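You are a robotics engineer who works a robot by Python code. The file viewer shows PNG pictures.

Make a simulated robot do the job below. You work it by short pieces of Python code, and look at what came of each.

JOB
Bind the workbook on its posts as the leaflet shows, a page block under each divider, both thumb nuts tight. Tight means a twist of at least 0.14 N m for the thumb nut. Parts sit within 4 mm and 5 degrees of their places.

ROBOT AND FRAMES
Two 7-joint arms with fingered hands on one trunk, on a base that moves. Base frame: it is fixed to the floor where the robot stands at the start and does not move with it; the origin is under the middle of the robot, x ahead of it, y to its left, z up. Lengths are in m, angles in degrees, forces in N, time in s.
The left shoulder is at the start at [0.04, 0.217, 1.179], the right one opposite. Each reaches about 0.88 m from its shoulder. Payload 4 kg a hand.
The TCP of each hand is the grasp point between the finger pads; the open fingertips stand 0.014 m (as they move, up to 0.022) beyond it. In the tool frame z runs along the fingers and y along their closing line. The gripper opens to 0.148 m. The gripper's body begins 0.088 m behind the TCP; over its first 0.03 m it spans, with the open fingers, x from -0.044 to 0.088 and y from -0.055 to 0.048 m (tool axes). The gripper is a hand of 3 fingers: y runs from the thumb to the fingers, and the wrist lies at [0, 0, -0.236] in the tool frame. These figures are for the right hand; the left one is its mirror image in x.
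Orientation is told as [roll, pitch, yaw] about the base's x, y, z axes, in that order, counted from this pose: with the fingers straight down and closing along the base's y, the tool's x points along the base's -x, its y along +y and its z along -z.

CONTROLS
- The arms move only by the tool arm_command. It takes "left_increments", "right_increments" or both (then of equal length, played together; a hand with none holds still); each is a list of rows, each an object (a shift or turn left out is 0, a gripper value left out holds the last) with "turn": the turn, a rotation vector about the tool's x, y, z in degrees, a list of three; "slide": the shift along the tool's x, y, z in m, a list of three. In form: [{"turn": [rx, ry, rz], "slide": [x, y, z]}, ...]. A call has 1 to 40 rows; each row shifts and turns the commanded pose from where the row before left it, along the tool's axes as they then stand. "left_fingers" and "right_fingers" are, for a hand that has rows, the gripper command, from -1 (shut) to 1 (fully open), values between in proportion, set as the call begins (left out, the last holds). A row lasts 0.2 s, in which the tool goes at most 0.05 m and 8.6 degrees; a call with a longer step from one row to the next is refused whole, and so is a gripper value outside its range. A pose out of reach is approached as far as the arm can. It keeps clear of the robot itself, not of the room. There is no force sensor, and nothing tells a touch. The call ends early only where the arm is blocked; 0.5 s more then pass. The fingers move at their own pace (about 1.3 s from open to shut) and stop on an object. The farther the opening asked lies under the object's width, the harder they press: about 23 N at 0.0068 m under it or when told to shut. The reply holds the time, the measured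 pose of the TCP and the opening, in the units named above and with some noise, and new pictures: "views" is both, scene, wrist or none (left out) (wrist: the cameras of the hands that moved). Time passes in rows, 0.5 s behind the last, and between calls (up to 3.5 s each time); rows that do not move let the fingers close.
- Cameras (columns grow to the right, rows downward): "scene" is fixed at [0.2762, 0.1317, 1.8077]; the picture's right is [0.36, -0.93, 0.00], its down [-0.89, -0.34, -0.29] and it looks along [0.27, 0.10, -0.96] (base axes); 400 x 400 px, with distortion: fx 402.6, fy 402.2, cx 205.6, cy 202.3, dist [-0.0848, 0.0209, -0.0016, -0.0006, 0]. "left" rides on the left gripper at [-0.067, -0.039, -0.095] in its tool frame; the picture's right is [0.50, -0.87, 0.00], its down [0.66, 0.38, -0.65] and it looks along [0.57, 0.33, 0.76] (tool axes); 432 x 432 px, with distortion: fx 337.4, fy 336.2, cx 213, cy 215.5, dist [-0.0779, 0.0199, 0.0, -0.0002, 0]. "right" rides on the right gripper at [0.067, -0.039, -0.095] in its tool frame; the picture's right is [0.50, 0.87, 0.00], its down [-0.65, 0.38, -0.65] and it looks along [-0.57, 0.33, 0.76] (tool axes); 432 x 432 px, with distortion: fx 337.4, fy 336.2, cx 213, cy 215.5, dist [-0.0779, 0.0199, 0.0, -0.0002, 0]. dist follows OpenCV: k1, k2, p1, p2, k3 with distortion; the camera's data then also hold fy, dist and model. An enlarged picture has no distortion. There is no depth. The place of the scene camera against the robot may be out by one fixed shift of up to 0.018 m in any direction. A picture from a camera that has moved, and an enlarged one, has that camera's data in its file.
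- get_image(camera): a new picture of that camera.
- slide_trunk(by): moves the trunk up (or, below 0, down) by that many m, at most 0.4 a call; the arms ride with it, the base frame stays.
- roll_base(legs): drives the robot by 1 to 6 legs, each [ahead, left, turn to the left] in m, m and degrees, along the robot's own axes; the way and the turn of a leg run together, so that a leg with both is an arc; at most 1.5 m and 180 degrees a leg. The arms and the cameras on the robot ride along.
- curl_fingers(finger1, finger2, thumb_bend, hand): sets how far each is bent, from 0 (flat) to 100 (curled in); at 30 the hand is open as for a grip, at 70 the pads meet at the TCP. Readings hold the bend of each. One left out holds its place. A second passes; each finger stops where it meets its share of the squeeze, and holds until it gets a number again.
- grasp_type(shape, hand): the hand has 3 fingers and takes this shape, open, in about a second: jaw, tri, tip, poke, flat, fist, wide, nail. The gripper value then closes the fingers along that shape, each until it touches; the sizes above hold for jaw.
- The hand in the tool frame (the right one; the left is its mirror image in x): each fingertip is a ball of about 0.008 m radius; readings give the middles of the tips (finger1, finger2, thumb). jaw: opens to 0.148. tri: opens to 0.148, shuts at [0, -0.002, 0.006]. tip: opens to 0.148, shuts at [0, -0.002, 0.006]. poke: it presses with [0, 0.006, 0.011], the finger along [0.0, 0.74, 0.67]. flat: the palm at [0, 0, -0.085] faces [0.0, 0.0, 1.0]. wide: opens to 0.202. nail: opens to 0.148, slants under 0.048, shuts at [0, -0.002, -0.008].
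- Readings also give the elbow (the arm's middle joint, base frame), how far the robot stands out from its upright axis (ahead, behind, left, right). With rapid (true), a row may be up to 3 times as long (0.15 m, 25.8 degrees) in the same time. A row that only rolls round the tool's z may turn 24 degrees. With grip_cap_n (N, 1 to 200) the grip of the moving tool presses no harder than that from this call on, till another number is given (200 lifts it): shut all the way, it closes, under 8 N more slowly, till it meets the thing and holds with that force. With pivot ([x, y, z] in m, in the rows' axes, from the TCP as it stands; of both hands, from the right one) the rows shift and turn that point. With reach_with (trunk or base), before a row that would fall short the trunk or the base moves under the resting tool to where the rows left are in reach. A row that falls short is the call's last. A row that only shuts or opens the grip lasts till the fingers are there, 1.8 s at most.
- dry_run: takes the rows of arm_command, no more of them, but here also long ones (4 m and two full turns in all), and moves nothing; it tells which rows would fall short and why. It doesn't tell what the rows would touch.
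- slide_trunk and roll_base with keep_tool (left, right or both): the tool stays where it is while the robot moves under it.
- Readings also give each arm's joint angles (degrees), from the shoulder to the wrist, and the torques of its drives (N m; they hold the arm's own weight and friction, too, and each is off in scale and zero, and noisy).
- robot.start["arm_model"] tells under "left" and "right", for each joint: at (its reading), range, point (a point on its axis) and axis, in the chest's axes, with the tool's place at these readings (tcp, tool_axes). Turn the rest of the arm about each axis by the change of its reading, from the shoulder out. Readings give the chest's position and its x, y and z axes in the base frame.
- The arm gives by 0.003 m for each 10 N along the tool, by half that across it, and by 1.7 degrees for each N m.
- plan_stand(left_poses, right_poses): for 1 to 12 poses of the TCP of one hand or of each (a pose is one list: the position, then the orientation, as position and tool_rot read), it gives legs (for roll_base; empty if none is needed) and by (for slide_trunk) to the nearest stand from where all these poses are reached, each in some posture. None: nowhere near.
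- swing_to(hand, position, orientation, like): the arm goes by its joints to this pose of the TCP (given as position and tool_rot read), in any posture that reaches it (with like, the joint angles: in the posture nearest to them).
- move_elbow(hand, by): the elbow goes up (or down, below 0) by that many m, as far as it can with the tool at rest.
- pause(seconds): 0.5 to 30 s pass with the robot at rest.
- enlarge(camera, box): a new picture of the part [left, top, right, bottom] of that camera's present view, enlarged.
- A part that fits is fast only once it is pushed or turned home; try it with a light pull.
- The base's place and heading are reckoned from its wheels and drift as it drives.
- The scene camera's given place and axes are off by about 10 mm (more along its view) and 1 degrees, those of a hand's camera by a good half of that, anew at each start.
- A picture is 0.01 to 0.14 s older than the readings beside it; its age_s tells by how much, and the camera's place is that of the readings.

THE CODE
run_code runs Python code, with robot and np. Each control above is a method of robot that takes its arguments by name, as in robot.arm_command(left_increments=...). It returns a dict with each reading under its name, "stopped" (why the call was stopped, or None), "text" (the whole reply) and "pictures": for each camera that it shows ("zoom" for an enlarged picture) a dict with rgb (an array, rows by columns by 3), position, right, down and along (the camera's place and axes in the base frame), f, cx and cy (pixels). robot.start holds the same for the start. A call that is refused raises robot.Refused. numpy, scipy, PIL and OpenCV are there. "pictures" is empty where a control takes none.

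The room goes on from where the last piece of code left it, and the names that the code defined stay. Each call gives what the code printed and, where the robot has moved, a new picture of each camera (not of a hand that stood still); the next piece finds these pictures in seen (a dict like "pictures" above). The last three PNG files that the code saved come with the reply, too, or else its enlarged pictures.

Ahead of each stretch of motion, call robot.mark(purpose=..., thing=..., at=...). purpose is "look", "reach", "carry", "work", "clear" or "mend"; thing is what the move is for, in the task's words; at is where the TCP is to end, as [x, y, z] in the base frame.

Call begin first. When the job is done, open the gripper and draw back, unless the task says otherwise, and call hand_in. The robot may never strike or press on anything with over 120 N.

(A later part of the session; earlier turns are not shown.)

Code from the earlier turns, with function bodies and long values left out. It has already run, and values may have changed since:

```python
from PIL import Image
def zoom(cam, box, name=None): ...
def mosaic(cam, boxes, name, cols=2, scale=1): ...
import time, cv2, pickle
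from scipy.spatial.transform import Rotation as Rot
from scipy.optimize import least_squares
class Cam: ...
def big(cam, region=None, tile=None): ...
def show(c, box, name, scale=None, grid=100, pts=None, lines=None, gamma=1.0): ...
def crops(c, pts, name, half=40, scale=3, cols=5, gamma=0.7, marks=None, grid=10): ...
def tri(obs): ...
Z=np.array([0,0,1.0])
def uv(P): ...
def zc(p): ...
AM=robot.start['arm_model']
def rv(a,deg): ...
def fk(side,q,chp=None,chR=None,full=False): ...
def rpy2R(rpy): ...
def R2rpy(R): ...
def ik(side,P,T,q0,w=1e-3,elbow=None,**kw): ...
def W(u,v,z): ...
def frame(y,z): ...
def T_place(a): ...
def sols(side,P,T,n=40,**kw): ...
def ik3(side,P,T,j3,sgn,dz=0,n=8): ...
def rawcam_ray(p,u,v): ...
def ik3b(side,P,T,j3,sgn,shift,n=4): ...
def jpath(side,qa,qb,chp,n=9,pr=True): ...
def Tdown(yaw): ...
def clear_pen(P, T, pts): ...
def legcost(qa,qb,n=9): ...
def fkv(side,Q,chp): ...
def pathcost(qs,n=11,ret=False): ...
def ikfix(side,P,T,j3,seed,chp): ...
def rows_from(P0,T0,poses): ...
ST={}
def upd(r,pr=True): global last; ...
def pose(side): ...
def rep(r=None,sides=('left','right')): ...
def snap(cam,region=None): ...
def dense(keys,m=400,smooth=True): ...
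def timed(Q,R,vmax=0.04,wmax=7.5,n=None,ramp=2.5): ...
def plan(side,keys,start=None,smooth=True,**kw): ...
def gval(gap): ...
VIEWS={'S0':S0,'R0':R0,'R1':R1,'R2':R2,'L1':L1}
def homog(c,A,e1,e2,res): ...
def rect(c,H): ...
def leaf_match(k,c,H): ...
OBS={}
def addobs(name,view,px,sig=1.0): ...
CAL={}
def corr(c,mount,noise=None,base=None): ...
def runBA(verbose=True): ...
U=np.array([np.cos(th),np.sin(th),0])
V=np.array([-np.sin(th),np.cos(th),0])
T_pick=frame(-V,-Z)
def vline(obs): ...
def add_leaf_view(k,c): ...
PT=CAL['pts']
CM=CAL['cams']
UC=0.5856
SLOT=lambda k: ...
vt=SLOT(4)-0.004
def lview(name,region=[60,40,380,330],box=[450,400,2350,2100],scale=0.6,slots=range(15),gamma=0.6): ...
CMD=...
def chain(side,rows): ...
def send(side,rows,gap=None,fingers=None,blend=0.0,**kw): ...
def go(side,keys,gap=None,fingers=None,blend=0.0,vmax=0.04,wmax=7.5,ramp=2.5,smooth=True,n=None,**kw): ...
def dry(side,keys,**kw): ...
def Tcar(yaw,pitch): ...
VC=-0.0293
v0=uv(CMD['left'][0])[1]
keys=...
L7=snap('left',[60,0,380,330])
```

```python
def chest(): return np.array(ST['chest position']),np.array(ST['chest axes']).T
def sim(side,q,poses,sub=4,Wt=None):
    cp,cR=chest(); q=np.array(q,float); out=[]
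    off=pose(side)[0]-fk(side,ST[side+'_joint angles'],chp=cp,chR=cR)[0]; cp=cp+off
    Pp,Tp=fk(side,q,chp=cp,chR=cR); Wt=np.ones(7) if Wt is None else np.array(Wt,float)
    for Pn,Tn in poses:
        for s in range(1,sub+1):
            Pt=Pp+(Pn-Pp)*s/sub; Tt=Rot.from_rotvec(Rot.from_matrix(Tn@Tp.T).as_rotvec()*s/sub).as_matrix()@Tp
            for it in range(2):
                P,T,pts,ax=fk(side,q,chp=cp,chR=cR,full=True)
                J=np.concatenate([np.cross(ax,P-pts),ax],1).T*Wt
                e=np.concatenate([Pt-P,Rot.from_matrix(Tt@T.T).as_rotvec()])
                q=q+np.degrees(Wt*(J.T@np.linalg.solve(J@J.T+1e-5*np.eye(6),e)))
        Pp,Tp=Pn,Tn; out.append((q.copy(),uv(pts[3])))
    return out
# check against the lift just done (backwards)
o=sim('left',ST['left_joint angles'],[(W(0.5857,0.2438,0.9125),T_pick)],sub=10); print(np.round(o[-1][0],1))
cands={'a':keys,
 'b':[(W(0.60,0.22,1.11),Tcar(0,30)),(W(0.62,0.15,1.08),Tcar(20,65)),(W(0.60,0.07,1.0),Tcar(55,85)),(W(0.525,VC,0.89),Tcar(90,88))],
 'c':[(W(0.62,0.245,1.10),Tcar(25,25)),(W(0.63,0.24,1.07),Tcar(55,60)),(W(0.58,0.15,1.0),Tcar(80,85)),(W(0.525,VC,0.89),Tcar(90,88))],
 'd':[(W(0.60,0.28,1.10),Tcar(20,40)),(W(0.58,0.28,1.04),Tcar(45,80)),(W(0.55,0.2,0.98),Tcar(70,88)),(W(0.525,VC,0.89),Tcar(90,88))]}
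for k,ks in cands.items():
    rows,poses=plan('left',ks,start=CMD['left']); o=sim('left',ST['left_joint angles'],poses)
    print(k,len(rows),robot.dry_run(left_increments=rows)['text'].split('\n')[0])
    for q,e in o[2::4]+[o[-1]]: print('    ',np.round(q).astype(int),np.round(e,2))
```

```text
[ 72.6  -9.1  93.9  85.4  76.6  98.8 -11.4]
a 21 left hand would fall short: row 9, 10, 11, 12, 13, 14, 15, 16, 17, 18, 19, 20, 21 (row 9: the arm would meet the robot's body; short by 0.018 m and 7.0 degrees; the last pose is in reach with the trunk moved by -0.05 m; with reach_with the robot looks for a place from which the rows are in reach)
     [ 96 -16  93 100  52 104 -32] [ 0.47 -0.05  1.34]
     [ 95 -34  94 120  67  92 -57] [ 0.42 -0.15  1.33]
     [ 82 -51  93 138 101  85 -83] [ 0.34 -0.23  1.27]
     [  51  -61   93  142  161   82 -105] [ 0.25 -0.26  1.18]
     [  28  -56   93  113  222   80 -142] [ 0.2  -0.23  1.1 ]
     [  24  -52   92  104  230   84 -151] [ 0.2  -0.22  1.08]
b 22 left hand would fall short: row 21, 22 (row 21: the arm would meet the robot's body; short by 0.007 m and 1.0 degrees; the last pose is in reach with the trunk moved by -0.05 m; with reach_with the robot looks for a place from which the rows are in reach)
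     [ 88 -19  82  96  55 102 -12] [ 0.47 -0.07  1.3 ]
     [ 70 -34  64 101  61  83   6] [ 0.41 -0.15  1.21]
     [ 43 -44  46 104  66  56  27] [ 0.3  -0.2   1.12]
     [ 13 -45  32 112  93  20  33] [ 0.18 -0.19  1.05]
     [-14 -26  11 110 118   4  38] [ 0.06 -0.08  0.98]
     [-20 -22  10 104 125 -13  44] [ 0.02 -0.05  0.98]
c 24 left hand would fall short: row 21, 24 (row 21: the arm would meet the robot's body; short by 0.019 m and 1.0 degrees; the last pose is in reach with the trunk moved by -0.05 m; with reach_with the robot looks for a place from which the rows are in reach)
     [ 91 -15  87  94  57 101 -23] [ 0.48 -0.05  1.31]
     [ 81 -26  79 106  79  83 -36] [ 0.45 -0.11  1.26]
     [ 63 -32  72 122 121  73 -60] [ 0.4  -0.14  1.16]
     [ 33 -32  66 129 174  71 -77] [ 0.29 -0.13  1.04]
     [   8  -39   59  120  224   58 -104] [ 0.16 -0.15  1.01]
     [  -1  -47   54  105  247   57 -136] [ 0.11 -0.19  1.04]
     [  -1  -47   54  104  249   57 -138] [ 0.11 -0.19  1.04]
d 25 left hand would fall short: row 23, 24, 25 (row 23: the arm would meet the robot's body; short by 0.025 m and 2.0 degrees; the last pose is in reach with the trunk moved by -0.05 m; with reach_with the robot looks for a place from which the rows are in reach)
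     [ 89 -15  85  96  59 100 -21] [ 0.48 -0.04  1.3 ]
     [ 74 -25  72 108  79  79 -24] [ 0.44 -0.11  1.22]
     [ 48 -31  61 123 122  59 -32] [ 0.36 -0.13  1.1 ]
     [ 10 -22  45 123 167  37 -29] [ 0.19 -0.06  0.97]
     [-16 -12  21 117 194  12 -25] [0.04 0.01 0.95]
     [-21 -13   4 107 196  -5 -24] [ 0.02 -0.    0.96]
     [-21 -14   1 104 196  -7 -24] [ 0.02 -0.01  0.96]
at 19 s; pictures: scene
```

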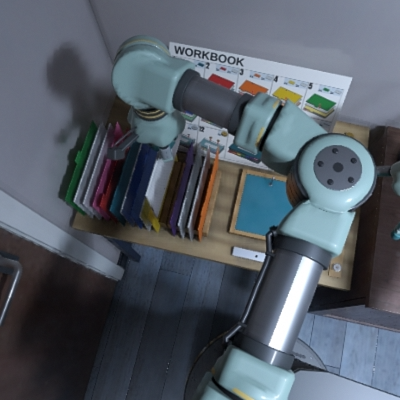

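```python
def sim(side,q,poses,sub=4,margin=4):
    cp,cR=chest(); q=np.array(q,float); out=[]; rg=np.array(AM[side]['range'])
    off=pose(side)[0]-fk(side,ST[side+'_joint angles'],chp=cp,chR=cR)[0]; cp=cp+off
    Pp,Tp=fk(side,q,chp=cp,chR=cR)
    for Pn,Tn in poses:
        for s in range(1,sub+1):
            Pt=Pp+(Pn-Pp)*s/sub; Tt=Rot.from_rotvec(Rot.from_matrix(Tn@Tp.T).as_rotvec()*s/sub).as_matrix()@Tp
            for it in range(2):
                P,T,pts,ax=fk(side,q,chp=cp,chR=cR,full=True)
                J0=np.concatenate([np.cross(ax,P-pts),ax],1).T
                e=np.concatenate([Pt-P,Rot.from_matrix(Tt@T.T).as_rotvec()]); Wt=np.ones(7)
                for k in range(2):
                    J=J0*Wt; dq=np.degrees(Wt*(J.T@np.linalg.solve(J@J.T+1e-5*np.eye(6),e)))
                    bad=((q+dq<rg[:,0]+margin)&(dq<0))|((q+dq>rg[:,1]-margin)&(dq>0))
                    if not bad.any(): break
                    Wt[bad]=0.01
                q=q+dq
        Pp,Tp=Pn,Tn; out.append((q.copy(),uv(pts[3])))
    return out
def mychp(side):
    cp,cR=chest(); return cp+pose(side)[0]-fk(side,ST[side+'_joint angles'],chp=cp)[0]
def jsheet(qa,qb,n=9):
    c=mychp('left')
    for s in np.linspace(0,1,n):
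        P,T,pts,_=fk('left',qa+(qb-qa)*s,chp=c,full=True)
        cs=np.array([uv(P+T@np.array(x)) for x in [(0.105,0,0),(-0.105,0,0),(0.105,0,0.148),(-0.105,0,0.148)]])
        print(' ',round(s,2),'tcp',np.round(uv(P),2),'z',np.round(uv(T[:,2]),2),'x_z',round(T[2,0],2),'sheet min',np.round(cs.min(0),2),'max',np.round(cs.max(0),2),'elb',np.round(uv(pts[3]),2))
kM=[(W(0.60,0.245,1.10),Tcar(15,30)),(W(0.61,0.21,1.07),Tcar(42,68)),(W(0.59,0.13,1.01),Tcar(68,86))]
rows,poses=plan('left',kM,start=CMD['left']); o=sim('left',ST['left_joint angles'],poses)
print(len(rows),robot.dry_run(left_increments=rows)['text'].split('\n')[0])
for q,e in o[2::4]+[o[-1]]: print('    ',np.round(q).astype(int),np.round(e,2))
qM=o[-1][0]; c=mychp('left')
for seed in ([0,20,0,110,95,60,70],[0,20,0,110,-50,-60,-80]):
    qp,ok,e=ikfix('left',W(0.52,VC,0.89),Tcar(90,88),-45,seed,c); print(np.round(qp),ok,e); jsheet(qM,qp)
```

```text
18 every row is in reach
     [ 89 -17  85  97  58 100 -20] [ 0.47 -0.06  1.31]
     [ 56 -19  44 109  75 112 -28] [ 0.42 -0.07  1.13]
     [ 29 -17  24 122 100  93 -16] [ 0.31 -0.05  1.01]
     [  2  -7   9 126 123  62   9] [0.17 0.02 0.94]
     [ -8  -5   6 122 126  40  25] [0.11 0.04 0.94]
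[ -7.  23. -45. 105.  81.  63.  80.] True [0.1203 0.1879 0.9612]
  0.0 tcp [0.59 0.13 1.01] z [ 0.92  0.37 -0.07] x_z 0.0 sheet min [0.55 0.03 1.  ] max [0.77 0.28 1.01] elb [0.11 0.04 0.94]
  0.12 tcp [0.6 0.1 1. ] z [ 0.94  0.33 -0.08] x_z 0.01 sheet min [0.56 0.   0.99] max [0.77 0.25 1.  ] elb [0.11 0.06 0.94]
  0.25 tcp [0.6  0.08 0.99] z [ 0.95  0.29 -0.09] x_z 0.01 sheet min [ 0.57 -0.02  0.97] max [0.77 0.22 0.99] elb [0.11 0.08 0.94]
  0.38 tcp [0.6  0.05 0.97] z [ 0.97  0.24 -0.09] x_z 0.01 sheet min [ 0.57 -0.05  0.96] max [0.76 0.19 0.97] elb [0.11 0.1  0.94]
  0.5 tcp [0.59 0.03 0.96] z [ 0.98  0.2  -0.08] x_z 0.01 sheet min [ 0.57 -0.07  0.94] max [0.75 0.16 0.96] elb [0.11 0.11 0.94]
  0.62 tcp [0.58 0.01 0.94] z [ 0.98  0.16 -0.08] x_z 0.0 sheet min [ 0.56 -0.09  0.93] max [0.74 0.14 0.94] elb [0.12 0.13 0.95]
  0.75 tcp [ 0.56 -0.01  0.92] z [ 0.99  0.11 -0.06] x_z -0.0 sheet min [ 0.55 -0.11  0.91] max [0.72 0.12 0.92] elb [0.12 0.15 0.95]
  0.88 tcp [ 0.54 -0.02  0.91] z [ 1.    0.06 -0.05] x_z -0.0 sheet min [ 0.54 -0.12  0.9 ] max [0.7  0.09 0.91] elb [0.12 0.17 0.96]
  1.0 tcp [ 0.52 -0.03  0.89] z [ 1.    0.   -0.03] x_z 0.0 sheet min [ 0.52 -0.13  0.88] max [0.67 0.08 0.89] elb [0.12 0.19 0.96]
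[ -7.  23. -45. 105. -65. -63. -66.] True [0.1203 0.1879 0.9612]
  0.0 tcp [0.59 0.13 1.01] z [ 0.92  0.37 -0.07] x_z 0.0 sheet min [0.55 0.03 1.  ] max [0.77 0.28 1.01] elb [0.11 0.04 0.94]
  0.12 tcp [0.6  0.09 1.07] z [0.94 0.26 0.22] x_z -0.65 sheet min [0.56 0.02 1.  ] max [0.77 0.2  1.17] elb [0.11 0.06 0.94]
  0.25 tcp [0.59 0.   1.09] z [ 0.93 -0.03  0.37] x_z -0.93 sheet min [ 0.55 -0.    0.99] max [0.77 0.01 1.24] elb [0.11 0.08 0.94]
  0.38 tcp [ 0.58 -0.09  1.06] z [ 0.89 -0.34  0.3 ] x_z -0.65 sheet min [ 0.53 -0.2   1.  ] max [ 0.76 -0.02  1.18] elb [0.11 0.1  0.94]
  0.5 tcp [ 0.56 -0.15  0.99] z [ 0.84 -0.54  0.07] x_z 0.04 sheet min [ 0.5  -0.31  0.99] max [ 0.74 -0.06  1.01] elb [0.11 0.11 0.94]
  0.62 tcp [ 0.54 -0.15  0.91] z [ 0.82 -0.53 -0.21] x_z 0.69 sheet min [ 0.48 -0.29  0.8 ] max [ 0.71 -0.1   0.98] elb [0.12 0.13 0.95]
  0.75 tcp [ 0.53 -0.12  0.85] z [ 0.86 -0.35 -0.37] x_z 0.93 sheet min [ 0.5  -0.19  0.7 ] max [ 0.69 -0.1   0.95] elb [0.12 0.15 0.95]
  0.88 tcp [ 0.53 -0.06  0.85] z [ 0.94 -0.13 -0.31] x_z 0.62 sheet min [ 0.52 -0.16  0.73] max [0.68 0.02 0.91] elb [0.12 0.17 0.96]
  1.0 tcp [ 0.52 -0.03  0.89] z [ 1.    0.   -0.03] x_z 0.0 sheet min [ 0.52 -0.13  0.88] max [0.67 0.08 0.89] elb [0.12 0.19 0.96]
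at 19 s; pictures: scene
```

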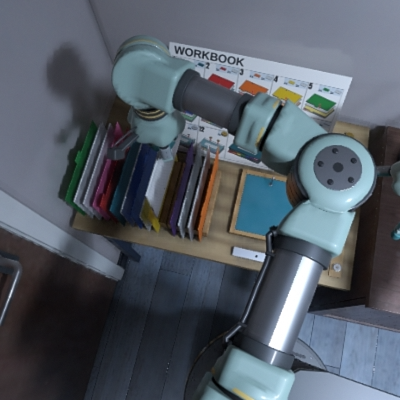

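```python
go('left',kM)
qM=np.array(ST['left_joint angles']); c=mychp('left')
qp,ok,e=ikfix('left',W(0.52,VC,0.90),Tcar(90,88),-48,[0,20,0,110,95,60,70],c); print(np.round(qp),ok,e); jsheet(qM,qp,5)
```

```text
t 24.1 n 18 left uvz [0.5884 0.1298 1.01  ] err mm [-1.6 -0.2  0. ] deg [-0.17  0.15 -0.31] gap 0.0028 trunk 0.026
   q [-7.2, 10.9, -7.8, 121.9, 113.1, 57.3, 39.8] elb [0.111 0.129 0.949] tq [5.3, 2.64, 1.05, 6.46, -0.65, -0.78, 0.01]
   tips [[-0.005, 0.0028, 0.0048], [0.0032, 0.0042, 0.0054], [0.0005, -0.0085, 0.0057]] [71.0, 71.0, 68.0]
[ -5.  25. -48. 106.  83.  67.  77.] True [0.1309 0.1971 0.9652]
  0.0 tcp [0.59 0.13 1.01] z [ 0.93  0.37 -0.07] x_z 0.0 sheet min [0.55 0.03 1.  ] max [0.76 0.28 1.01] elb [0.12 0.13 0.95]
  0.25 tcp [0.59 0.08 0.99] z [ 0.95  0.29 -0.07] x_z 0.01 sheet min [ 0.56 -0.02  0.97] max [0.76 0.23 0.99] elb [0.12 0.15 0.95]
  0.5 tcp [0.57 0.04 0.96] z [ 0.98  0.21 -0.06] x_z 0.0 sheet min [ 0.55 -0.06  0.95] max [0.74 0.17 0.96] elb [0.13 0.16 0.95]
  0.75 tcp [0.55 0.   0.93] z [ 0.99  0.11 -0.05] x_z 0.0 sheet min [ 0.54 -0.1   0.92] max [0.71 0.12 0.93] elb [0.13 0.18 0.96]
  1.0 tcp [ 0.52 -0.03  0.9 ] z [ 1.    0.   -0.03] x_z 0.0 sheet min [ 0.52 -0.13  0.89] max [0.67 0.08 0.9 ] elb [0.13 0.2  0.97]
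at 24 s; pictures: scene, left
```

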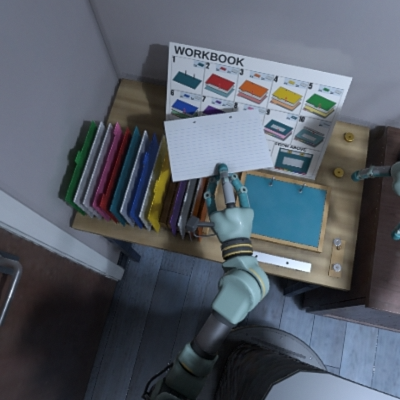

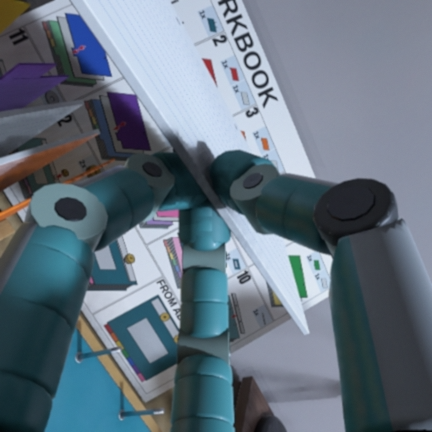

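```python
Ph,Th=W(0.538,VC,0.872),Tcar(90,85)
qp,ok,e=ikfix('left',Ph,Th,-48,[0,20,0,110,95,60,70],c); print(np.round(qp),ok,e)
r=upd(robot.swing_to(hand='left',position=Ph.tolist(),orientation=R2rpy(Th).tolist(),like=qp.tolist()))
CMD['left']=(Ph,Th); print(ST['left_fingertips'],ST['left_finger_gap'])
def three():
    s=snap('scene',[250,155,317,222]); rr=snap('right',[170,170,300,300]); l=snap('left',[150,0,290,140])
    return s,rr,l
s_,r_,l_=three()
show(s_,[1690,1130,2060,1480],'a.png',scale=3,grid=50); show(r_,[1150,1150,1900,1900],'b.png',scale=1.4,grid=100); show(l_,[1000,50,1900,950],'c.png',scale=1.2,grid=100)
```

```text
[ -3.  24. -48. 101.  86.  65.  79.] True [0.1451 0.19   0.9631]
Traceback (most recent call last):
  File "code40", line 4, in <module>
    r=upd(robot.swing_to(hand='left',position=Ph.tolist(),orientation=R2rpy(Th).tolist(),like=qp.tolist()))
          ~~~~~~~~~~~~~~^^^^^^^^^^^^^^^^^^^^^^^^^^^^^^^^^^^^^^^^^^^^^^^^^^^^^^^^^^^^^^^^^^^^^^^^^^^^^^^^^^
Refused: it found no way there; nothing moved
at 24 s; pictures: scene
```

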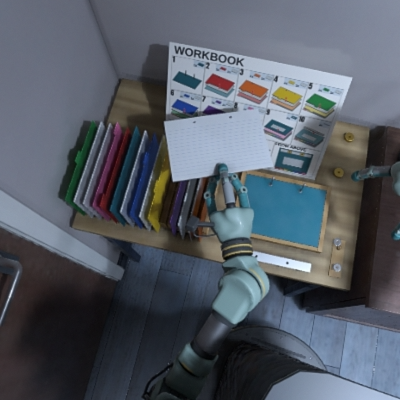

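```python
print(R2rpy(Th))
ks=[(W(0.555,0.03,0.95),Tcar(84,86)),(Ph,Th)]
rows,poses=plan('left',ks,start=CMD['left']); o=sim('left',ST['left_joint angles'],poses)
print(len(rows),robot.dry_run(left_increments=rows)['text'].split('\n')[0])
for q,e in o[2::2]+[o[-1]]: print('    ',np.round(q).astype(int),np.round(e,2))
print(robot.dry_run(left_increments=rows+rows_from(Ph,Th,[(W(0.538,VC,0.81),Tcar(90,82)),(W(0.49,VC,0.82),Tcar(90,82))]))['text'].split('\n')[0])
```

```text
[-85.       0.      96.9089]
8 every row is in reach
     [-12  10 -13 120 110  49  47] [0.09 0.13 0.95]
     [-15   8 -17 113 102  37  62] [0.06 0.11 0.95]
     [-15   5 -19 103  85  31  81] [0.06 0.1  0.95]
     [-15   6 -20 101  83  32  83] [0.06 0.1  0.95]
left hand would fall short: row 9, 10 (row 9: the arm would meet the robot's body; short by 0.062 m and 3.0 degrees; no clear posture reaches the last pose from here; it does with the base -0.071 m ahead and 0.071 to the left; it does with the tool turned by [0.0, -21.0, -21.0] degrees about the base axes; with reach_with the robot looks for a place from which the rows are in reach)
at 24 s; pictures: scene
```

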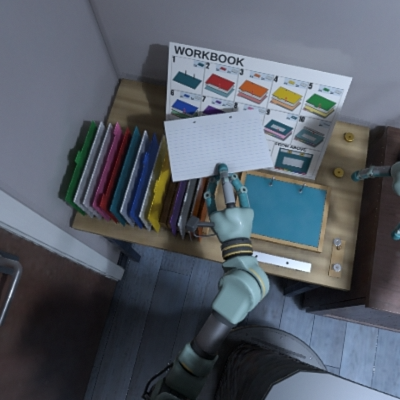

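```python
def dr(poses,side='left',n=260):
    t=robot.dry_run(**{side+'_increments':rows_from(*CMD[side],poses)})['text'].split('\n')[0]; return t[:n]
base=[(W(0.555,0.03,0.95),Tcar(84,86)),(Ph,Th)]
for u,z,pt in [(0.538,0.85,85),(0.538,0.83,85),(0.538,0.81,85),(0.538,0.81,78),(0.52,0.83,85),(0.505,0.83,85),(0.505,0.85,75),(0.505,0.87,85)]:
    print(u,z,pt,dr(base+[(W(u,VC,z),Tcar(90,pt))]))
```

```text
0.538 0.85 85 left hand would fall short: row 3 (row 3: the arm would meet the robot's body; short by 0.022 m and 0.0 degrees; the last pose is in reach with the trunk moved by -0.05 m; with reach_with the robot looks for a place from which the rows are in reach)
0.538 0.83 85 left hand would fall short: row 3 (row 3: the arm would meet the robot's body; short by 0.042 m and 0.0 degrees; the last pose is in reach with the trunk moved by -0.1 m; with reach_with the robot looks for a place from which the rows are in reach)
0.538 0.81 85 left hand would fall short: row 3 (row 3: the arm would meet the robot's body; short by 0.062 m and 0.0 degrees; the last pose is in reach with the trunk moved by -0.2 m; with reach_with the robot looks for a place from which the rows are in reach)
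0.538 0.81 78 left hand would fall short: row 3 (row 3: the arm would meet the robot's body; short by 0.052 m and 6.0 degrees; the last pose is in reach with the trunk moved by -0.05 m; with reach_with the robot looks for a place from which the rows are in reach)
0.52 0.83 85 left hand would fall short: row 3 (row 3: the arm would meet the robot's body; short by 0.046 m and 0.0 degrees; the last pose is in reach with the trunk moved by -0.2 m; with reach_with the robot looks for a place from which the rows are in reach)
0.505 0.83 85 left hand would fall short: row 3 (row 3: the arm would meet the robot's body; short by 0.053 m and 0.0 degrees; the last pose is in reach with the trunk moved by -0.25 m; with reach_with the robot looks for a place from which the rows are in reach)
0.505 0.85 75 left hand would fall short: row 3 (row 3: the arm would meet the robot's body; short by 0.04 m and 10.0 degrees; the last pose is in reach with the trunk moved by -0.05 m; with reach_with the robot looks for a place from which the rows are in reach)
0.505 0.87 85 left hand would fall short: row 3 (row 3: the arm would meet the robot's body; short by 0.033 m and 0.0 degrees; the last pose is in reach with the trunk moved by -0.15 m; with reach_with the robot looks for a place from which the rows are in reach)
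at 24 s; pictures: scene
```

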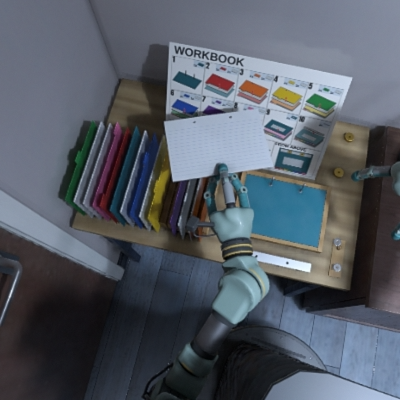

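```python
def testshift(du,dv,dz=0,pt=83,zz=0.812):
    s=W(du,dv,dz)
    return dr([(W(0.555,0.03,0.95)-s,Tcar(84,86)),(Ph-s,Th),(W(0.538,VC,zz)-s,Tcar(90,pt)),(W(0.52,VC,zz+0.002)-s,Tcar(90,pt)),(W(0.502,VC,zz+0.005)-s,Tcar(90,pt))],n=200)
for du,dv,dz in [(-0.03,0,0),(-0.05,0,0),(-0.07,0,0),(-0.03,0.04,0),(-0.05,0.04,0),(-0.07,0.04,0),(-0.09,0.04,0),(-0.05,0.04,-0.06),(-0.07,0.04,-0.06),(-0.03,-0.04,0),(-0.07,0.07,-0.06)]:
    print(du,dv,dz,testshift(du,dv,dz))
```

```text
-0.03 0 0 left hand would fall short: row 5 (row 5: the arm would meet the robot's body; short by 0.019 m and 0.0 degrees; the last pose is in reach with the trunk moved by -0.15 m; with reach_with the robot lo
-0.05 0 0 every row is in reach
-0.07 0 0 every row is in reach
-0.03 0.04 0 left hand would fall short: row 5 (row 5: the arm would meet the robot's body; short by 0.017 m and 0.0 degrees; the last pose is in reach with the trunk moved by -0.15 m; with reach_with the robot lo
-0.05 0.04 0 every row is in reach
-0.07 0.04 0 every row is in reach
-0.09 0.04 0 every row is in reach
-0.05 0.04 -0.06 every row is in reach
-0.07 0.04 -0.06 every row is in reach
-0.03 -0.04 0 left hand would fall short: row 4, 5 (row 4: the arm would meet the robot's body; short by 0.008 m and 0.0 degrees; the last pose is in reach with the trunk moved by -0.15 m; with reach_with the robot
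-0.07 0.07 -0.06 every row is in reach
at 24 s; pictures: scene
```

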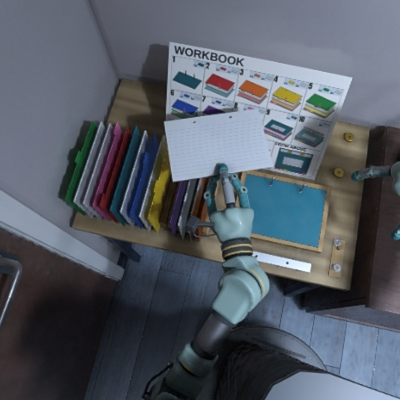

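```python
b=W(-0.055,0.06,0)
r=upd(robot.roll_base(legs=[[round(b[0],4),round(b[1],4),0]],keep_tool='both'))
for s in ('left','right'):
    Pm,Tm=pose(s); print(s,uv(Pm-CMD[s][0])*1e3,np.degrees(Rot.from_matrix(Tm@CMD[s][1].T).as_rotvec()))
ks=[(W(0.555,0.03,0.95),Tcar(84,86)),(Ph,Th)]
rows,poses=plan('left',ks,start=CMD['left']); o=sim('left',ST['left_joint angles'],poses)
for q,e in o[2::2]+[o[-1]]: print('    ',np.round(q).astype(int),np.round(e,2))
print(testshift(0,0))
```

```text
t 26.7 trunk [-0.479, 0.026] base [0.0126, -0.0859, -0.0]
left uvz [0.589  0.1281 1.0099] rot [-86.0, 0.2, 118.5] gap 0.0028 q [2.7, 3.3, -11.7, 111.4, 107.0, 57.2, 39.4] elb [0.115 0.133 0.946]
right uvz [ 0.6272 -0.2313  0.9917] rot [0.0, -0.1, 49.0] gap 0.148 q [86.8, 4.9, -102.6, 45.2, -111.1, 93.6, 52.9] elb [ 0.377 -0.357  1.283]
left [-1.0161 -1.9199 -0.1   ] [-0.1754 -0.0961 -0.4089]
right [ 0.4274 -4.9301 -0.7   ] [-0.0096  0.1411  0.2003]
     [ -2   3 -17 110 106  51  46] [0.09 0.13 0.94]
     [ -4   3 -22 103  99  41  60] [0.07 0.13 0.94]
     [ -4   2 -25  92  86  38  77] [0.07 0.12 0.94]
     [ -4   2 -26  91  84  38  79] [0.07 0.12 0.94]
every row is in reach
at 27 s; pictures: scene
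```

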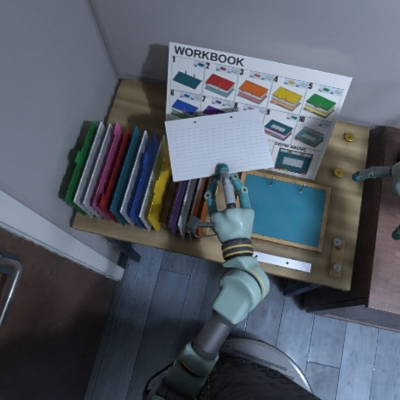

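```python
CMD['left']=pose('left'); CMD['right']=pose('right')
go('left',ks)
def three():
    s=snap('scene',[250,150,317,217]); rr=snap('right',[170,170,300,300]); l=snap('left',[150,0,290,160])
    return s,rr,l
s_,r_,l_=three()
show(s_,[1690,1100,2060,1450],'a.png',scale=3,grid=50); show(r_,[1150,1150,1900,1900],'b.png',scale=1.4,grid=100); show(l_,[1000,50,1900,1100],'c.png',scale=1.1,grid=100)
```

```text
t 30.1 n 8 left uvz [ 0.5386 -0.0282  0.8725] err mm [0.6 1.1 0.5] deg [-0.2  -0.1  -0.01] gap 0.0028 trunk 0.034
   q [6.0, 15.3, -48.4, 91.8, 89.3, 63.0, 76.6] elb [0.134 0.19  0.948] tq [8.66, 0.12, 1.83, 5.84, -0.96, -0.34, 0.0]
   tips [[-0.005, 0.0028, 0.0048], [0.0032, 0.0042, 0.0054], [0.0005, -0.0085, 0.0057]] [71.0, 71.0, 68.0]
at 30 s; pictures: scene, left, a.png, b.png, c.png
```

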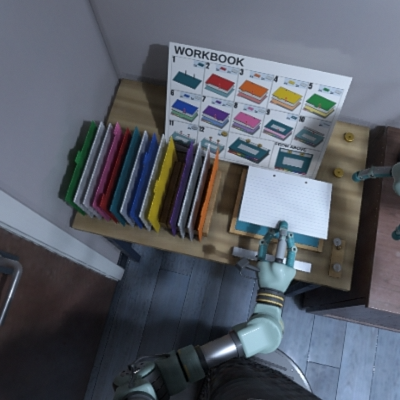

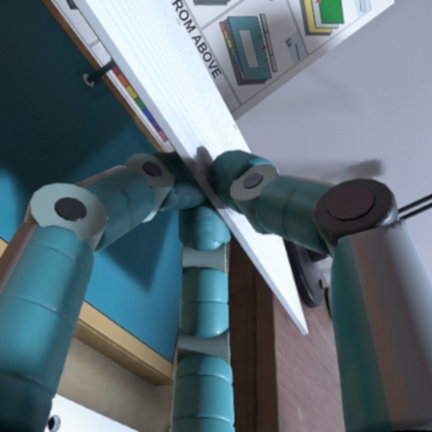

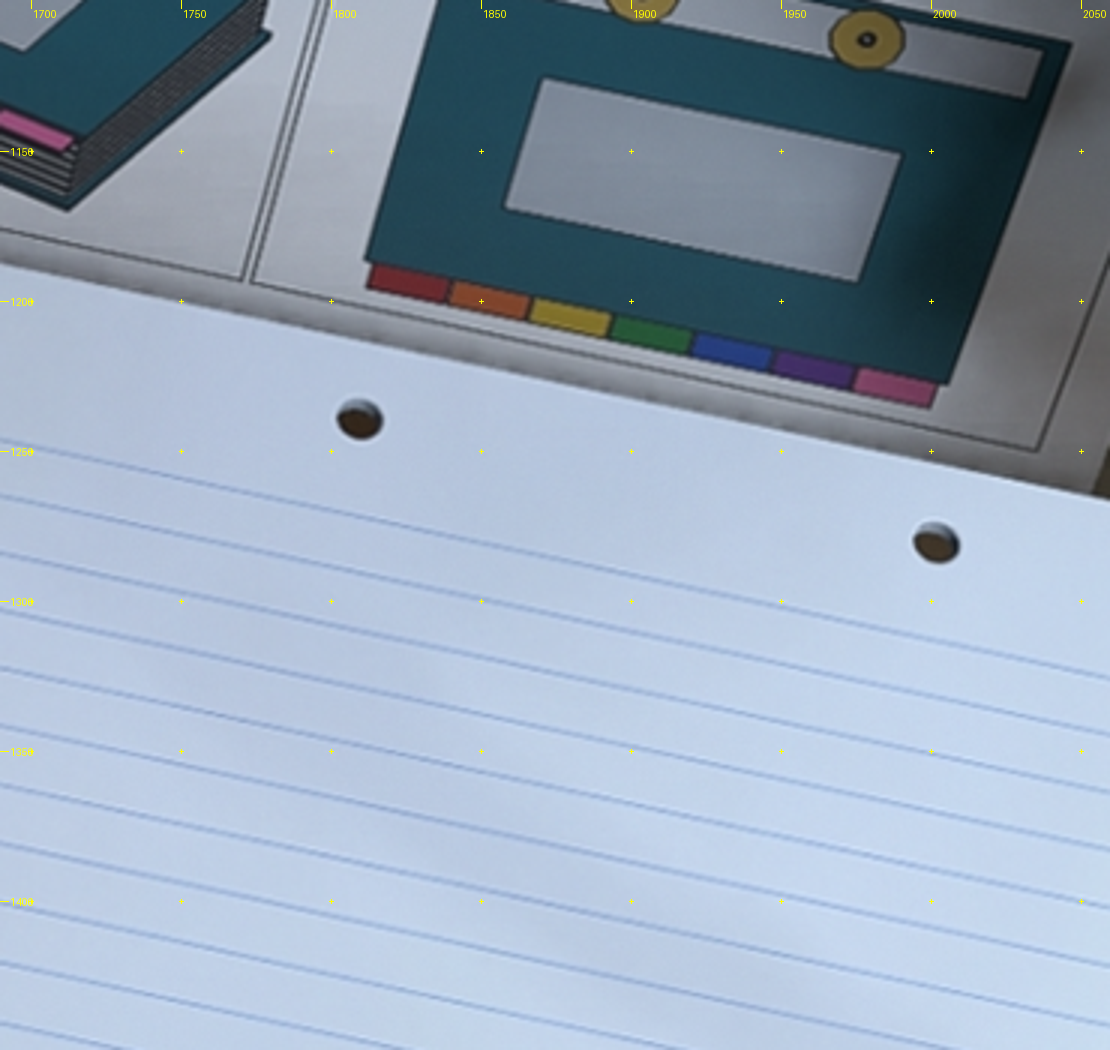

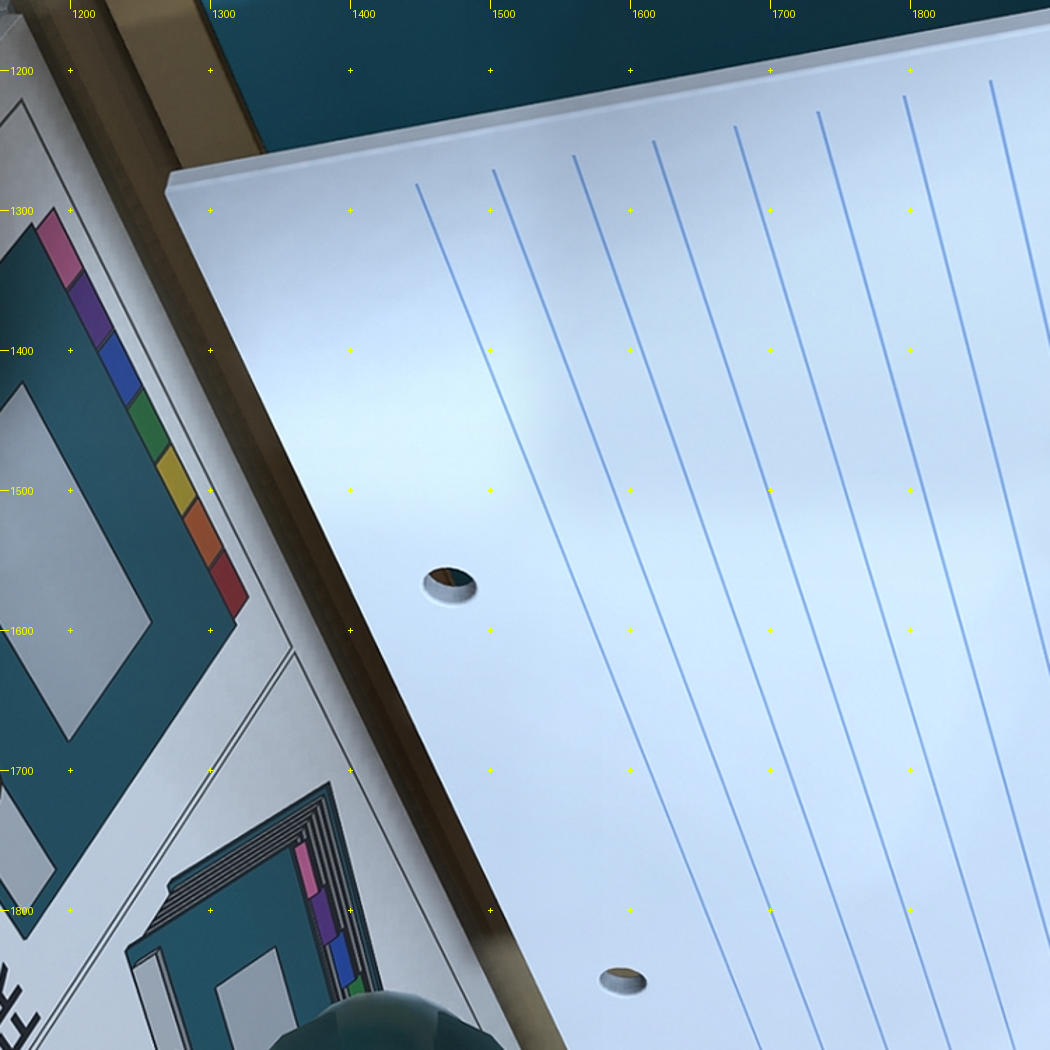

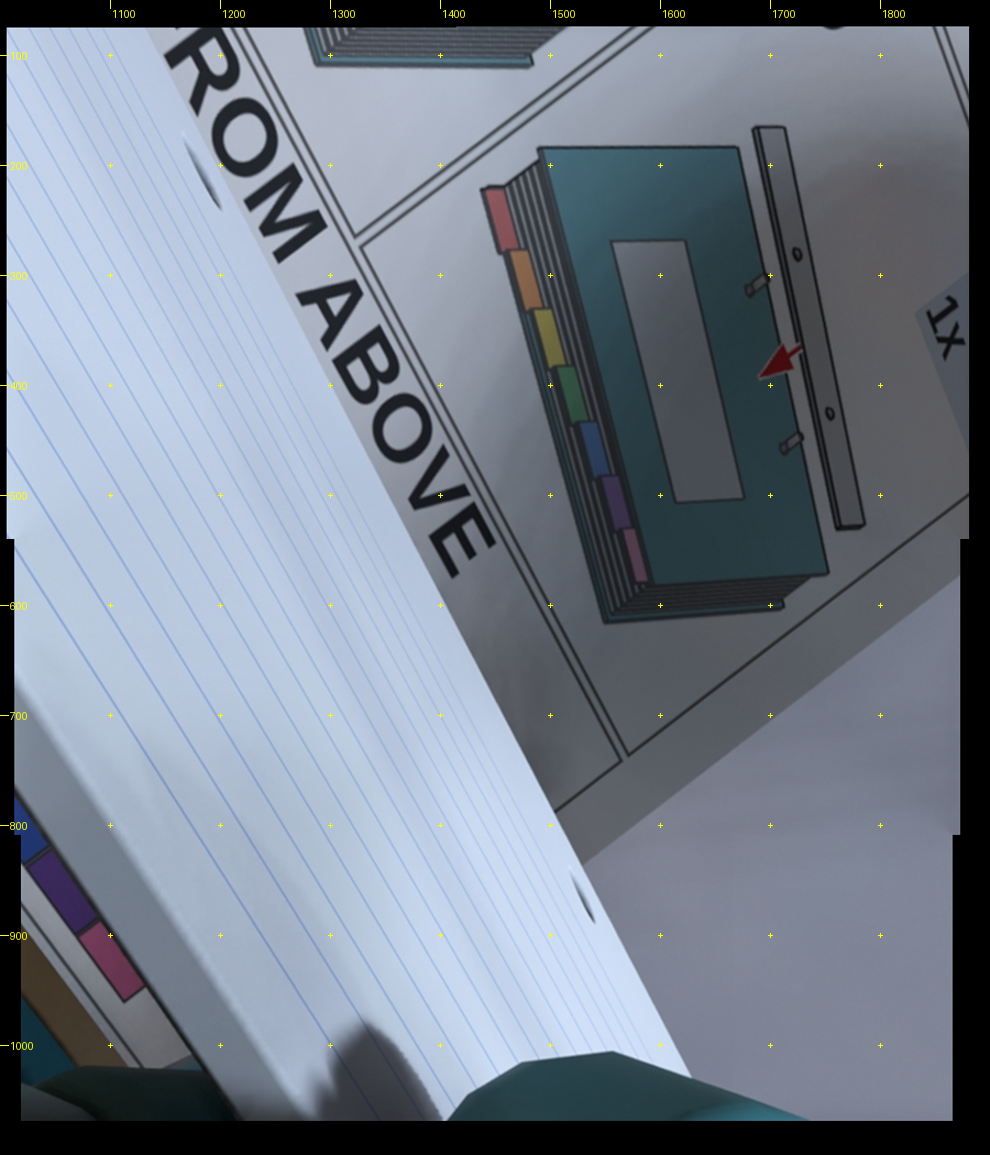

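```python
Pl=np.array([X for n,X in PT.items() if n.startswith('lf')]); LP0=Pl.mean(0); LN=np.linalg.svd(Pl-LP0)[2][2]
GRAY={}
def gray(c):
    if not hasattr(c,'g'): c.g=cv2.cvtColor(c.img,cv2.COLOR_RGB2GRAY)
    return c.g
def track(cref,gref,X,n,cn,gn,h=22,s=30,thr=0.88):
    q=cn.proj(X)
    if (X-cn.pos)@cn.R[:,2]<0.02: return None
    x,y=int(round(q[0])),int(round(q[1]))
    if min(x,y)<h+s+2 or max(x,y)>2797-h-s: return None
    win=gn[y-h-s:y+h+s+1,x-h-s:x+h+s+1]
    if (win==0).mean()>0.1: return None
    src=np.array([[0,0],[2*h,0],[2*h,2*h],[0,2*h]],np.float32)
    dst=np.array([cref.proj(cn.onplane(q[0]-h+a,q[1]-h+b,X,n)) for a,b in src],np.float32)
    tp=cv2.warpPerspective(gref,cv2.getPerspectiveTransform(src,dst),(2*h+1,2*h+1),flags=cv2.INTER_LINEAR|cv2.WARP_INVERSE_MAP)
    m=cv2.matchTemplate(win,tp,cv2.TM_CCOEFF_NORMED); j,i=np.unravel_index(m.argmax(),m.shape)
    if m.max()<thr or j in(0,2*s) or i in(0,2*s): return None
    dx=0.5*(m[j,i-1]-m[j,i+1])/(m[j,i-1]-2*m[j,i]+m[j,i+1]); dy=0.5*(m[j-1,i]-m[j+1,i])/(m[j-1,i]-2*m[j,i]+m[j+1,i])
    return np.array([x+i-s+dx,y+j-s+dy])
BOFF=np.zeros(3)   # reckoned -> calibration frame: dx,dy,dyaw
def nomcam(c): 
    if c.cam=='scene': return Cam(CM['S0'].pos,CM['S0'].R,CM['S0'].f,c.cx,c.cy,c.img)
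    return corr(c,CAL['mount'][c.cam],None,BOFF)
FLAT=['holeL','holeR','nut1','nut2','w1','w2','cFL','cFR','cNL','cNR']
def reloc(c,refs=('R2','R1','S0'),s=30,pr=True,skip=(),sp=0.002,sr=0.004):
    cn=nomcam(c); Xs=[];px=[];nm=[]
    for n,X in PT.items():
        if n in skip or not(n.startswith('lf') or n in FLAT): continue
        for v in refs:
            if v in OBS[n]:
                q=track(CM[v],gray(VIEWS[v]),X,LN if n.startswith('lf') else Z,cn,gray(c),s=s)
                if q is not None: Xs.append(X); px.append(q); nm.append(n); break
    Xs=np.array(Xs); px=np.array(px); piv=np.array(c.st[c.cam+'_position'])
    def mk(x):
        Rn=Rot.from_rotvec(x[3:]*sr).as_matrix(); return Cam(piv+Rn@(cn.pos-piv)+x[:3]*sp,Rn@cn.R,cn.f,cn.cx,cn.cy,c.img)
    if len(Xs)<4: print('reloc: too few points'); return cn
    r=least_squares(lambda x:np.concatenate([x*0.5,(mk(x).proj(Xs)-px).ravel()]),np.zeros(6),loss='cauchy',f_scale=1.5)
    co=mk(r.x); e=np.linalg.norm(co.proj(Xs)-px,axis=1); co.matches={n:p for n,p,ee in zip(nm,px,e) if ee<2.5}; co.shift=r.x[:3]*sp; co.rot=r.x[3:]*sr
    if pr: print(c.cam,'reloc',len(Xs),'inl',(e<2.5).sum(),'med px',round(float(np.median(e)),2),'shift uvz mm',np.round(uv(r.x[:3]*sp)*1e3,1),'deg',np.round(np.degrees(uv(r.x[3:]*sr)),2))
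    return co
R3=snap('right',[0,0,432,432]); R3c=reloc(R3); print([n for n in R3c.matches if not n.startswith('lf')])
L8=snap('left',[150,0,400,170]); L8c=reloc(L8,refs=('R1','S0'))
Sc=nomcam(s_)
hs=[(1809.6,1239.2),(2001.8,1280.2)]; hr=[(1595,1850.3),(1471.3,1568.3)]; hl=[(1183,209),(1529,865)]
P,T=pose('left')
for a,b,c_ in zip(hs,hr,hl):
    X,res=tri([(Sc,a),(R3c,b)]); X3,res3=tri([(Sc,a),(R3c,b),(L8c,c_)]); print(uv(X),np.round(np.array(res)*1e3,2),uv(X3),np.round(np.array(res3)*1e3,2),'tool',T.T@(X-P))
for nm,o in dict(tipL=[('S0',(1805.5,1251)),('R0',(1018,1758)),('R2',(1562,1734.5))],tipR=[('S0',(1993.5,1291)),('R0',(652.5,1665)),('R2',(1444.5,1459))]).items():
    X,res=tri([(CM[v],p) for v,p in o]); print(nm,uv(X),np.round(np.array(res)*1e3,2)); PT[nm]=X
```

```text
right reloc 85 inl 84 med px 0.35 shift uvz mm [-0.8 -0.4 -1.4] deg [-0.16  0.   -0.04]
['cFR', 'cNR', 'holeR', 'nut1', 'nut2']
left reloc 23 inl 23 med px 0.46 shift uvz mm [ 0.5 -1.9 -0.1] deg [-0.06  0.02  0.03]
[0.6678 0.0122 0.8598] [0.04 0.04] [0.6677 0.0122 0.86  ] [0.04 0.13 0.11] tool [-0.0405  0.0014  0.1297]
[ 0.6685 -0.068   0.8574] [0.04 0.04] [ 0.6684 -0.0681  0.8575] [0.06 0.03 0.04] tool [0.0398 0.0041 0.1307]
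tipL [0.6729 0.0108 0.8327] [0.26 0.11 0.19]
tipR [ 0.6729 -0.0695  0.8326] [0.17 0.16 0.1 ]
at 30 s; pictures: 638_zoom.png, 639_zoom.png, 640_zoom.png
```

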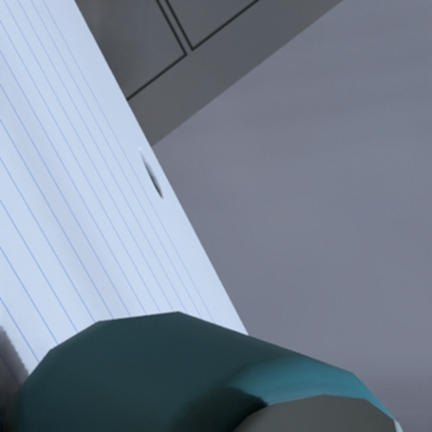

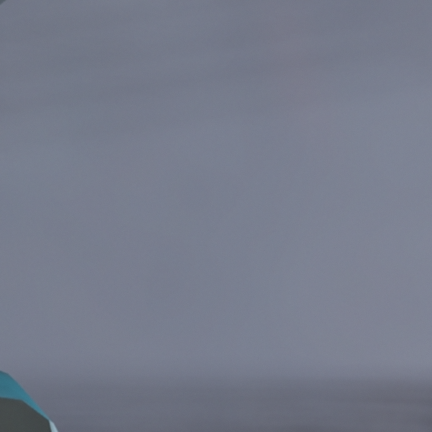

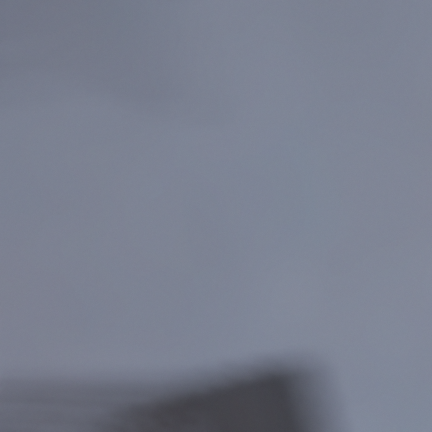

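```python
POST=[np.array([*PT['tipL'][:2],0.8352]),np.array([*PT['tipR'][:2],0.8352])]
PM=(POST[0]+POST[1])/2
def aligned(H,ztop,thick,dpitch=0.0,side='left'):
    """commanded pose that puts the holes' top rims (H, measured) over the posts at height ztop; dpitch>0 dips the far edge"""
    P,T=CMD[side]; m=(H[0]+H[1])/2; a=H[0]-H[1]; a/=np.linalg.norm(a); b=POST[0]-POST[1]; b/=np.linalg.norm(b)
    ax=np.cross(a,b); Rc=Rot.from_rotvec(ax/max(np.linalg.norm(ax),1e-9)*np.arcsin(np.linalg.norm(ax))).as_matrix()
    Rc=rv(b,dpitch)@Rc; Pn=Rc@(P-m); tilt=np.arctan2(Pn[2]+0.003+thick/2,np.hypot(*Pn[:2]))
    tgt=np.array([PM[0],PM[1],ztop])+U*np.sin(tilt)*thick/2
    return tgt+Pn,Rc@T
H=[tri([(Sc,a),(R3c,b),(L8c,c_)])[0] for a,b,c_ in zip(hs,hr,hl)]
k=aligned(H,0.8415,0.0036); print(uv(k[0]),R2rpy(k[1]))
go('left',[k],vmax=0.008,ramp=1)
def two():
    s=snap('scene',[250,150,317,217]); rr=snap('right',[150,170,290,300]); return s,rr
s_,r_=two(); Sc=nomcam(s_); Rc_=reloc(r_)
ex=[p+np.array([0,0,0.0063]) for p in POST]
crops(s_,[Sc.proj(p) for p in ex],'a.png',half=20,scale=8,gamma=1); crops(r_,[Rc_.proj(p) for p in ex],'b.png',half=40,scale=4,gamma=1)
```

```text
[ 0.5431 -0.029   0.8548] [-85.0074   1.7971  96.3539]
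t 31.4 n 4 left uvz [ 0.543  -0.0271  0.8552] err mm [-0.1  1.9  0.4] deg [-0.    0.11 -0.06] gap 0.0028 trunk 0.034
   q [7.0, 15.3, -49.2, 87.8, 88.3, 61.7, 82.7] elb [0.138 0.188 0.948] tq [8.35, -0.28, 1.94, 6.0, -1.05, -0.14, 0.05]
   tips [[-0.005, 0.0028, 0.0048], [0.0032, 0.0042, 0.0054], [0.0005, -0.0085, 0.0057]] [71.0, 71.0, 68.0]
right reloc 13 inl 13 med px 0.21 shift uvz mm [-1.3 -0.4 -1.2] deg [-0.21 -0.11 -0.04]
at 31 s; pictures: scene, left, a.png, b.png
```

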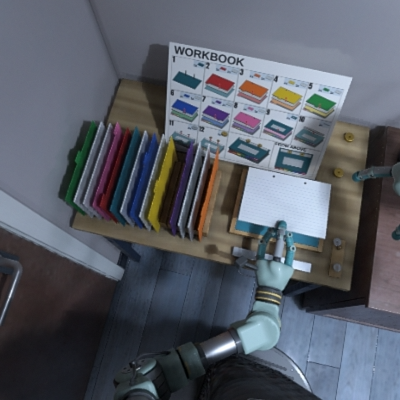

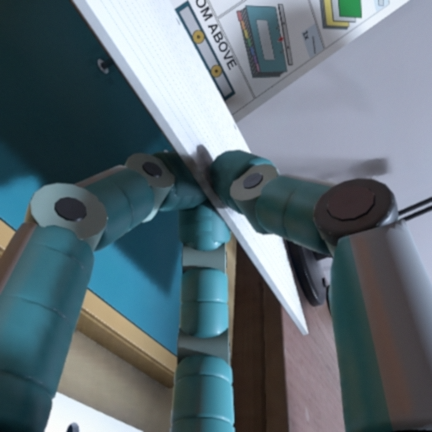

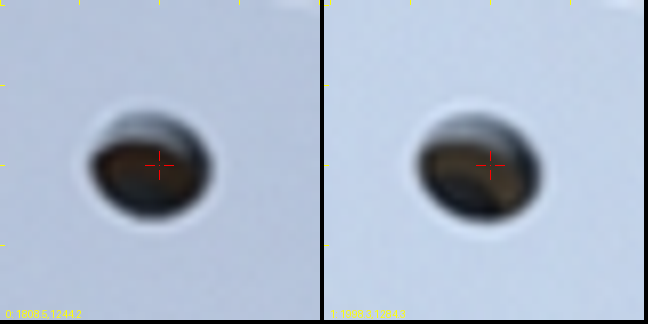

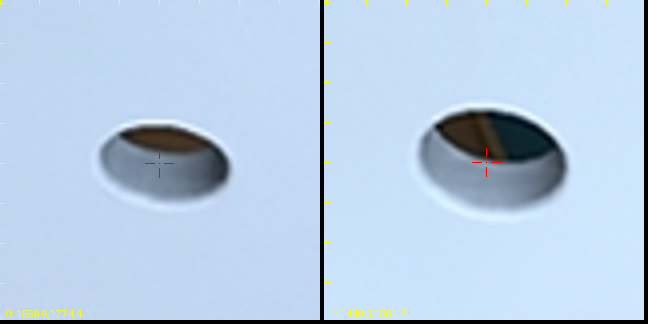

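```python
from scipy.ndimage import map_coordinates
def find_hole(c,X,n,rad=0.00335,search=0.008,cap=35):
    n=np.array(n,float); a=np.cross(n,V); a/=np.linalg.norm(a); b=np.cross(n,a)
    q=c.proj(X); an=np.linspace(0,2*np.pi,48,endpoint=False)
    ring=c.proj(X+rad*(np.cos(an)[:,None]*a+np.sin(an)[:,None]*b))-q
    nr=np.roll(ring,-1,0)-np.roll(ring,1,0); nr=np.stack([nr[:,1],-nr[:,0]],1); nr/=np.linalg.norm(nr,axis=1)[:,None]; nr*=np.sign((nr*ring).sum(1))[:,None]
    S=int(search*c.f/np.linalg.norm(X-c.pos)); m=S+int(np.abs(ring).max())+8
    x0,y0=int(q[0])-m,int(q[1])-m; I=cv2.GaussianBlur(c.img[y0:y0+2*m+1,x0:x0+2*m+1].astype(np.float32),(0,0),0.6)
    def samp(p): return np.stack([map_coordinates(I[...,k],[p[...,1]-y0,p[...,0]-x0],order=1,mode='nearest') for k in range(3)],-1)
    def score(cs):
        o=samp(cs[:,None]+ring+1.5*nr); i=samp(cs[:,None]+ring-1.5*nr); o2=samp(cs[:,None]+ring+4*nr); ref=np.median(o2,1)[:,None]
        f=lambda d:1-np.exp(-np.linalg.norm(d,axis=-1)/cap)
        return (f(i-ref)-f(o-ref)).mean(1)
    g=np.stack(np.meshgrid(np.arange(-S,S+1,1.0),np.arange(-S,S+1,1.0)),-1).reshape(-1,2)+q
    best=g[score(g).argmax()]
    g=np.stack(np.meshgrid(np.arange(-2,2.01,0.1),np.arange(-2,2.01,0.1)),-1).reshape(-1,2)+best
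    sc=score(g); w=np.maximum(sc-0.85*sc.max(),0)
    return (g*w[:,None]).sum(0)/w.sum(),sc.max()
def holes(cams,guess,n,name='a.png',rad=0.00335,search=0.008):
    H=[];tiles=[]
    for X in guess:
        obs=[];scs=[]
        for c in cams:
            p,sc=find_hole(c,X,n,rad,search); obs.append((c,p)); scs.append(round(float(sc),2))
        Xh,res=tri(obs); H.append(Xh); print('  hole',uv(Xh),'res mm',np.round(np.array(res)*1e3,2),'score',scs)
        for c,p in obs:
            hf=int(0.008*c.f/np.linalg.norm(Xh-c.pos)); tiles.append(show(c,[p[0]-hf,p[1]-hf,p[0]+hf,p[1]+hf],None,scale=220/(2*hf),grid=0,pts=[p],gamma=0.7))
    M=Image.new('RGB',(224*len(tiles),224))
    for i,t in enumerate(tiles): M.paste(t,(224*i,0))
    M.save(name)
    for h,p in zip(H,POST): print('  off post uvz mm',np.round(uv(h-p)*1e3,2))
    return H
nsheet=lambda deg: Z*np.cos(np.radians(deg))+U*np.sin(np.radians(deg))
H=holes([Sc,Rc_],ex,nsheet(8))
k1=aligned(H,0.8385,0.0036); k2=aligned(H,0.825,0.0036)
go('left',[k1,k2],vmax=0.005,ramp=1,smooth=False)
s_,r_=two(); Sc=nomcam(s_); Rc_=reloc(r_)
show(s_,[1740,1180,2060,1380],'b.png',scale=3,grid=0); show(r_,[1300,1300,1750,1850],'c.png',scale=1.5,grid=0)
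```

```text
hole [0.6728 0.0112 0.8412] res mm [0.08 0.08] score [0.9, 0.87]
  hole [ 0.6727 -0.0691  0.841 ] res mm [0.05 0.05] score [0.91, 0.86]
  off post uvz mm [-0.17  0.38  6.03]
  off post uvz mm [-0.17  0.39  5.76]
t 33.0 n 5 left uvz [ 0.5436 -0.0296  0.8399] err mm [ 0.1 -0.2  1.2] deg [ 0.19  0.11 -0.06] gap 0.0028 trunk 0.034
   q [8.5, 15.3, -51.8, 84.0, 86.5, 63.3, 86.4] elb [0.145 0.188 0.951] tq [8.82, -0.37, 1.59, 5.8, -1.01, -0.15, -0.01]
   tips [[-0.005, 0.0028, 0.0048], [0.0032, 0.0042, 0.0054], [0.0005, -0.0085, 0.0057]] [71.0, 71.0, 68.0]
right reloc 13 inl 13 med px 0.34 shift uvz mm [-1.7 -1.1 -1.4] deg [-0.1  -0.2  -0.03]
at 33 s; pictures: scene, left, a.png, b.png, c.png
```

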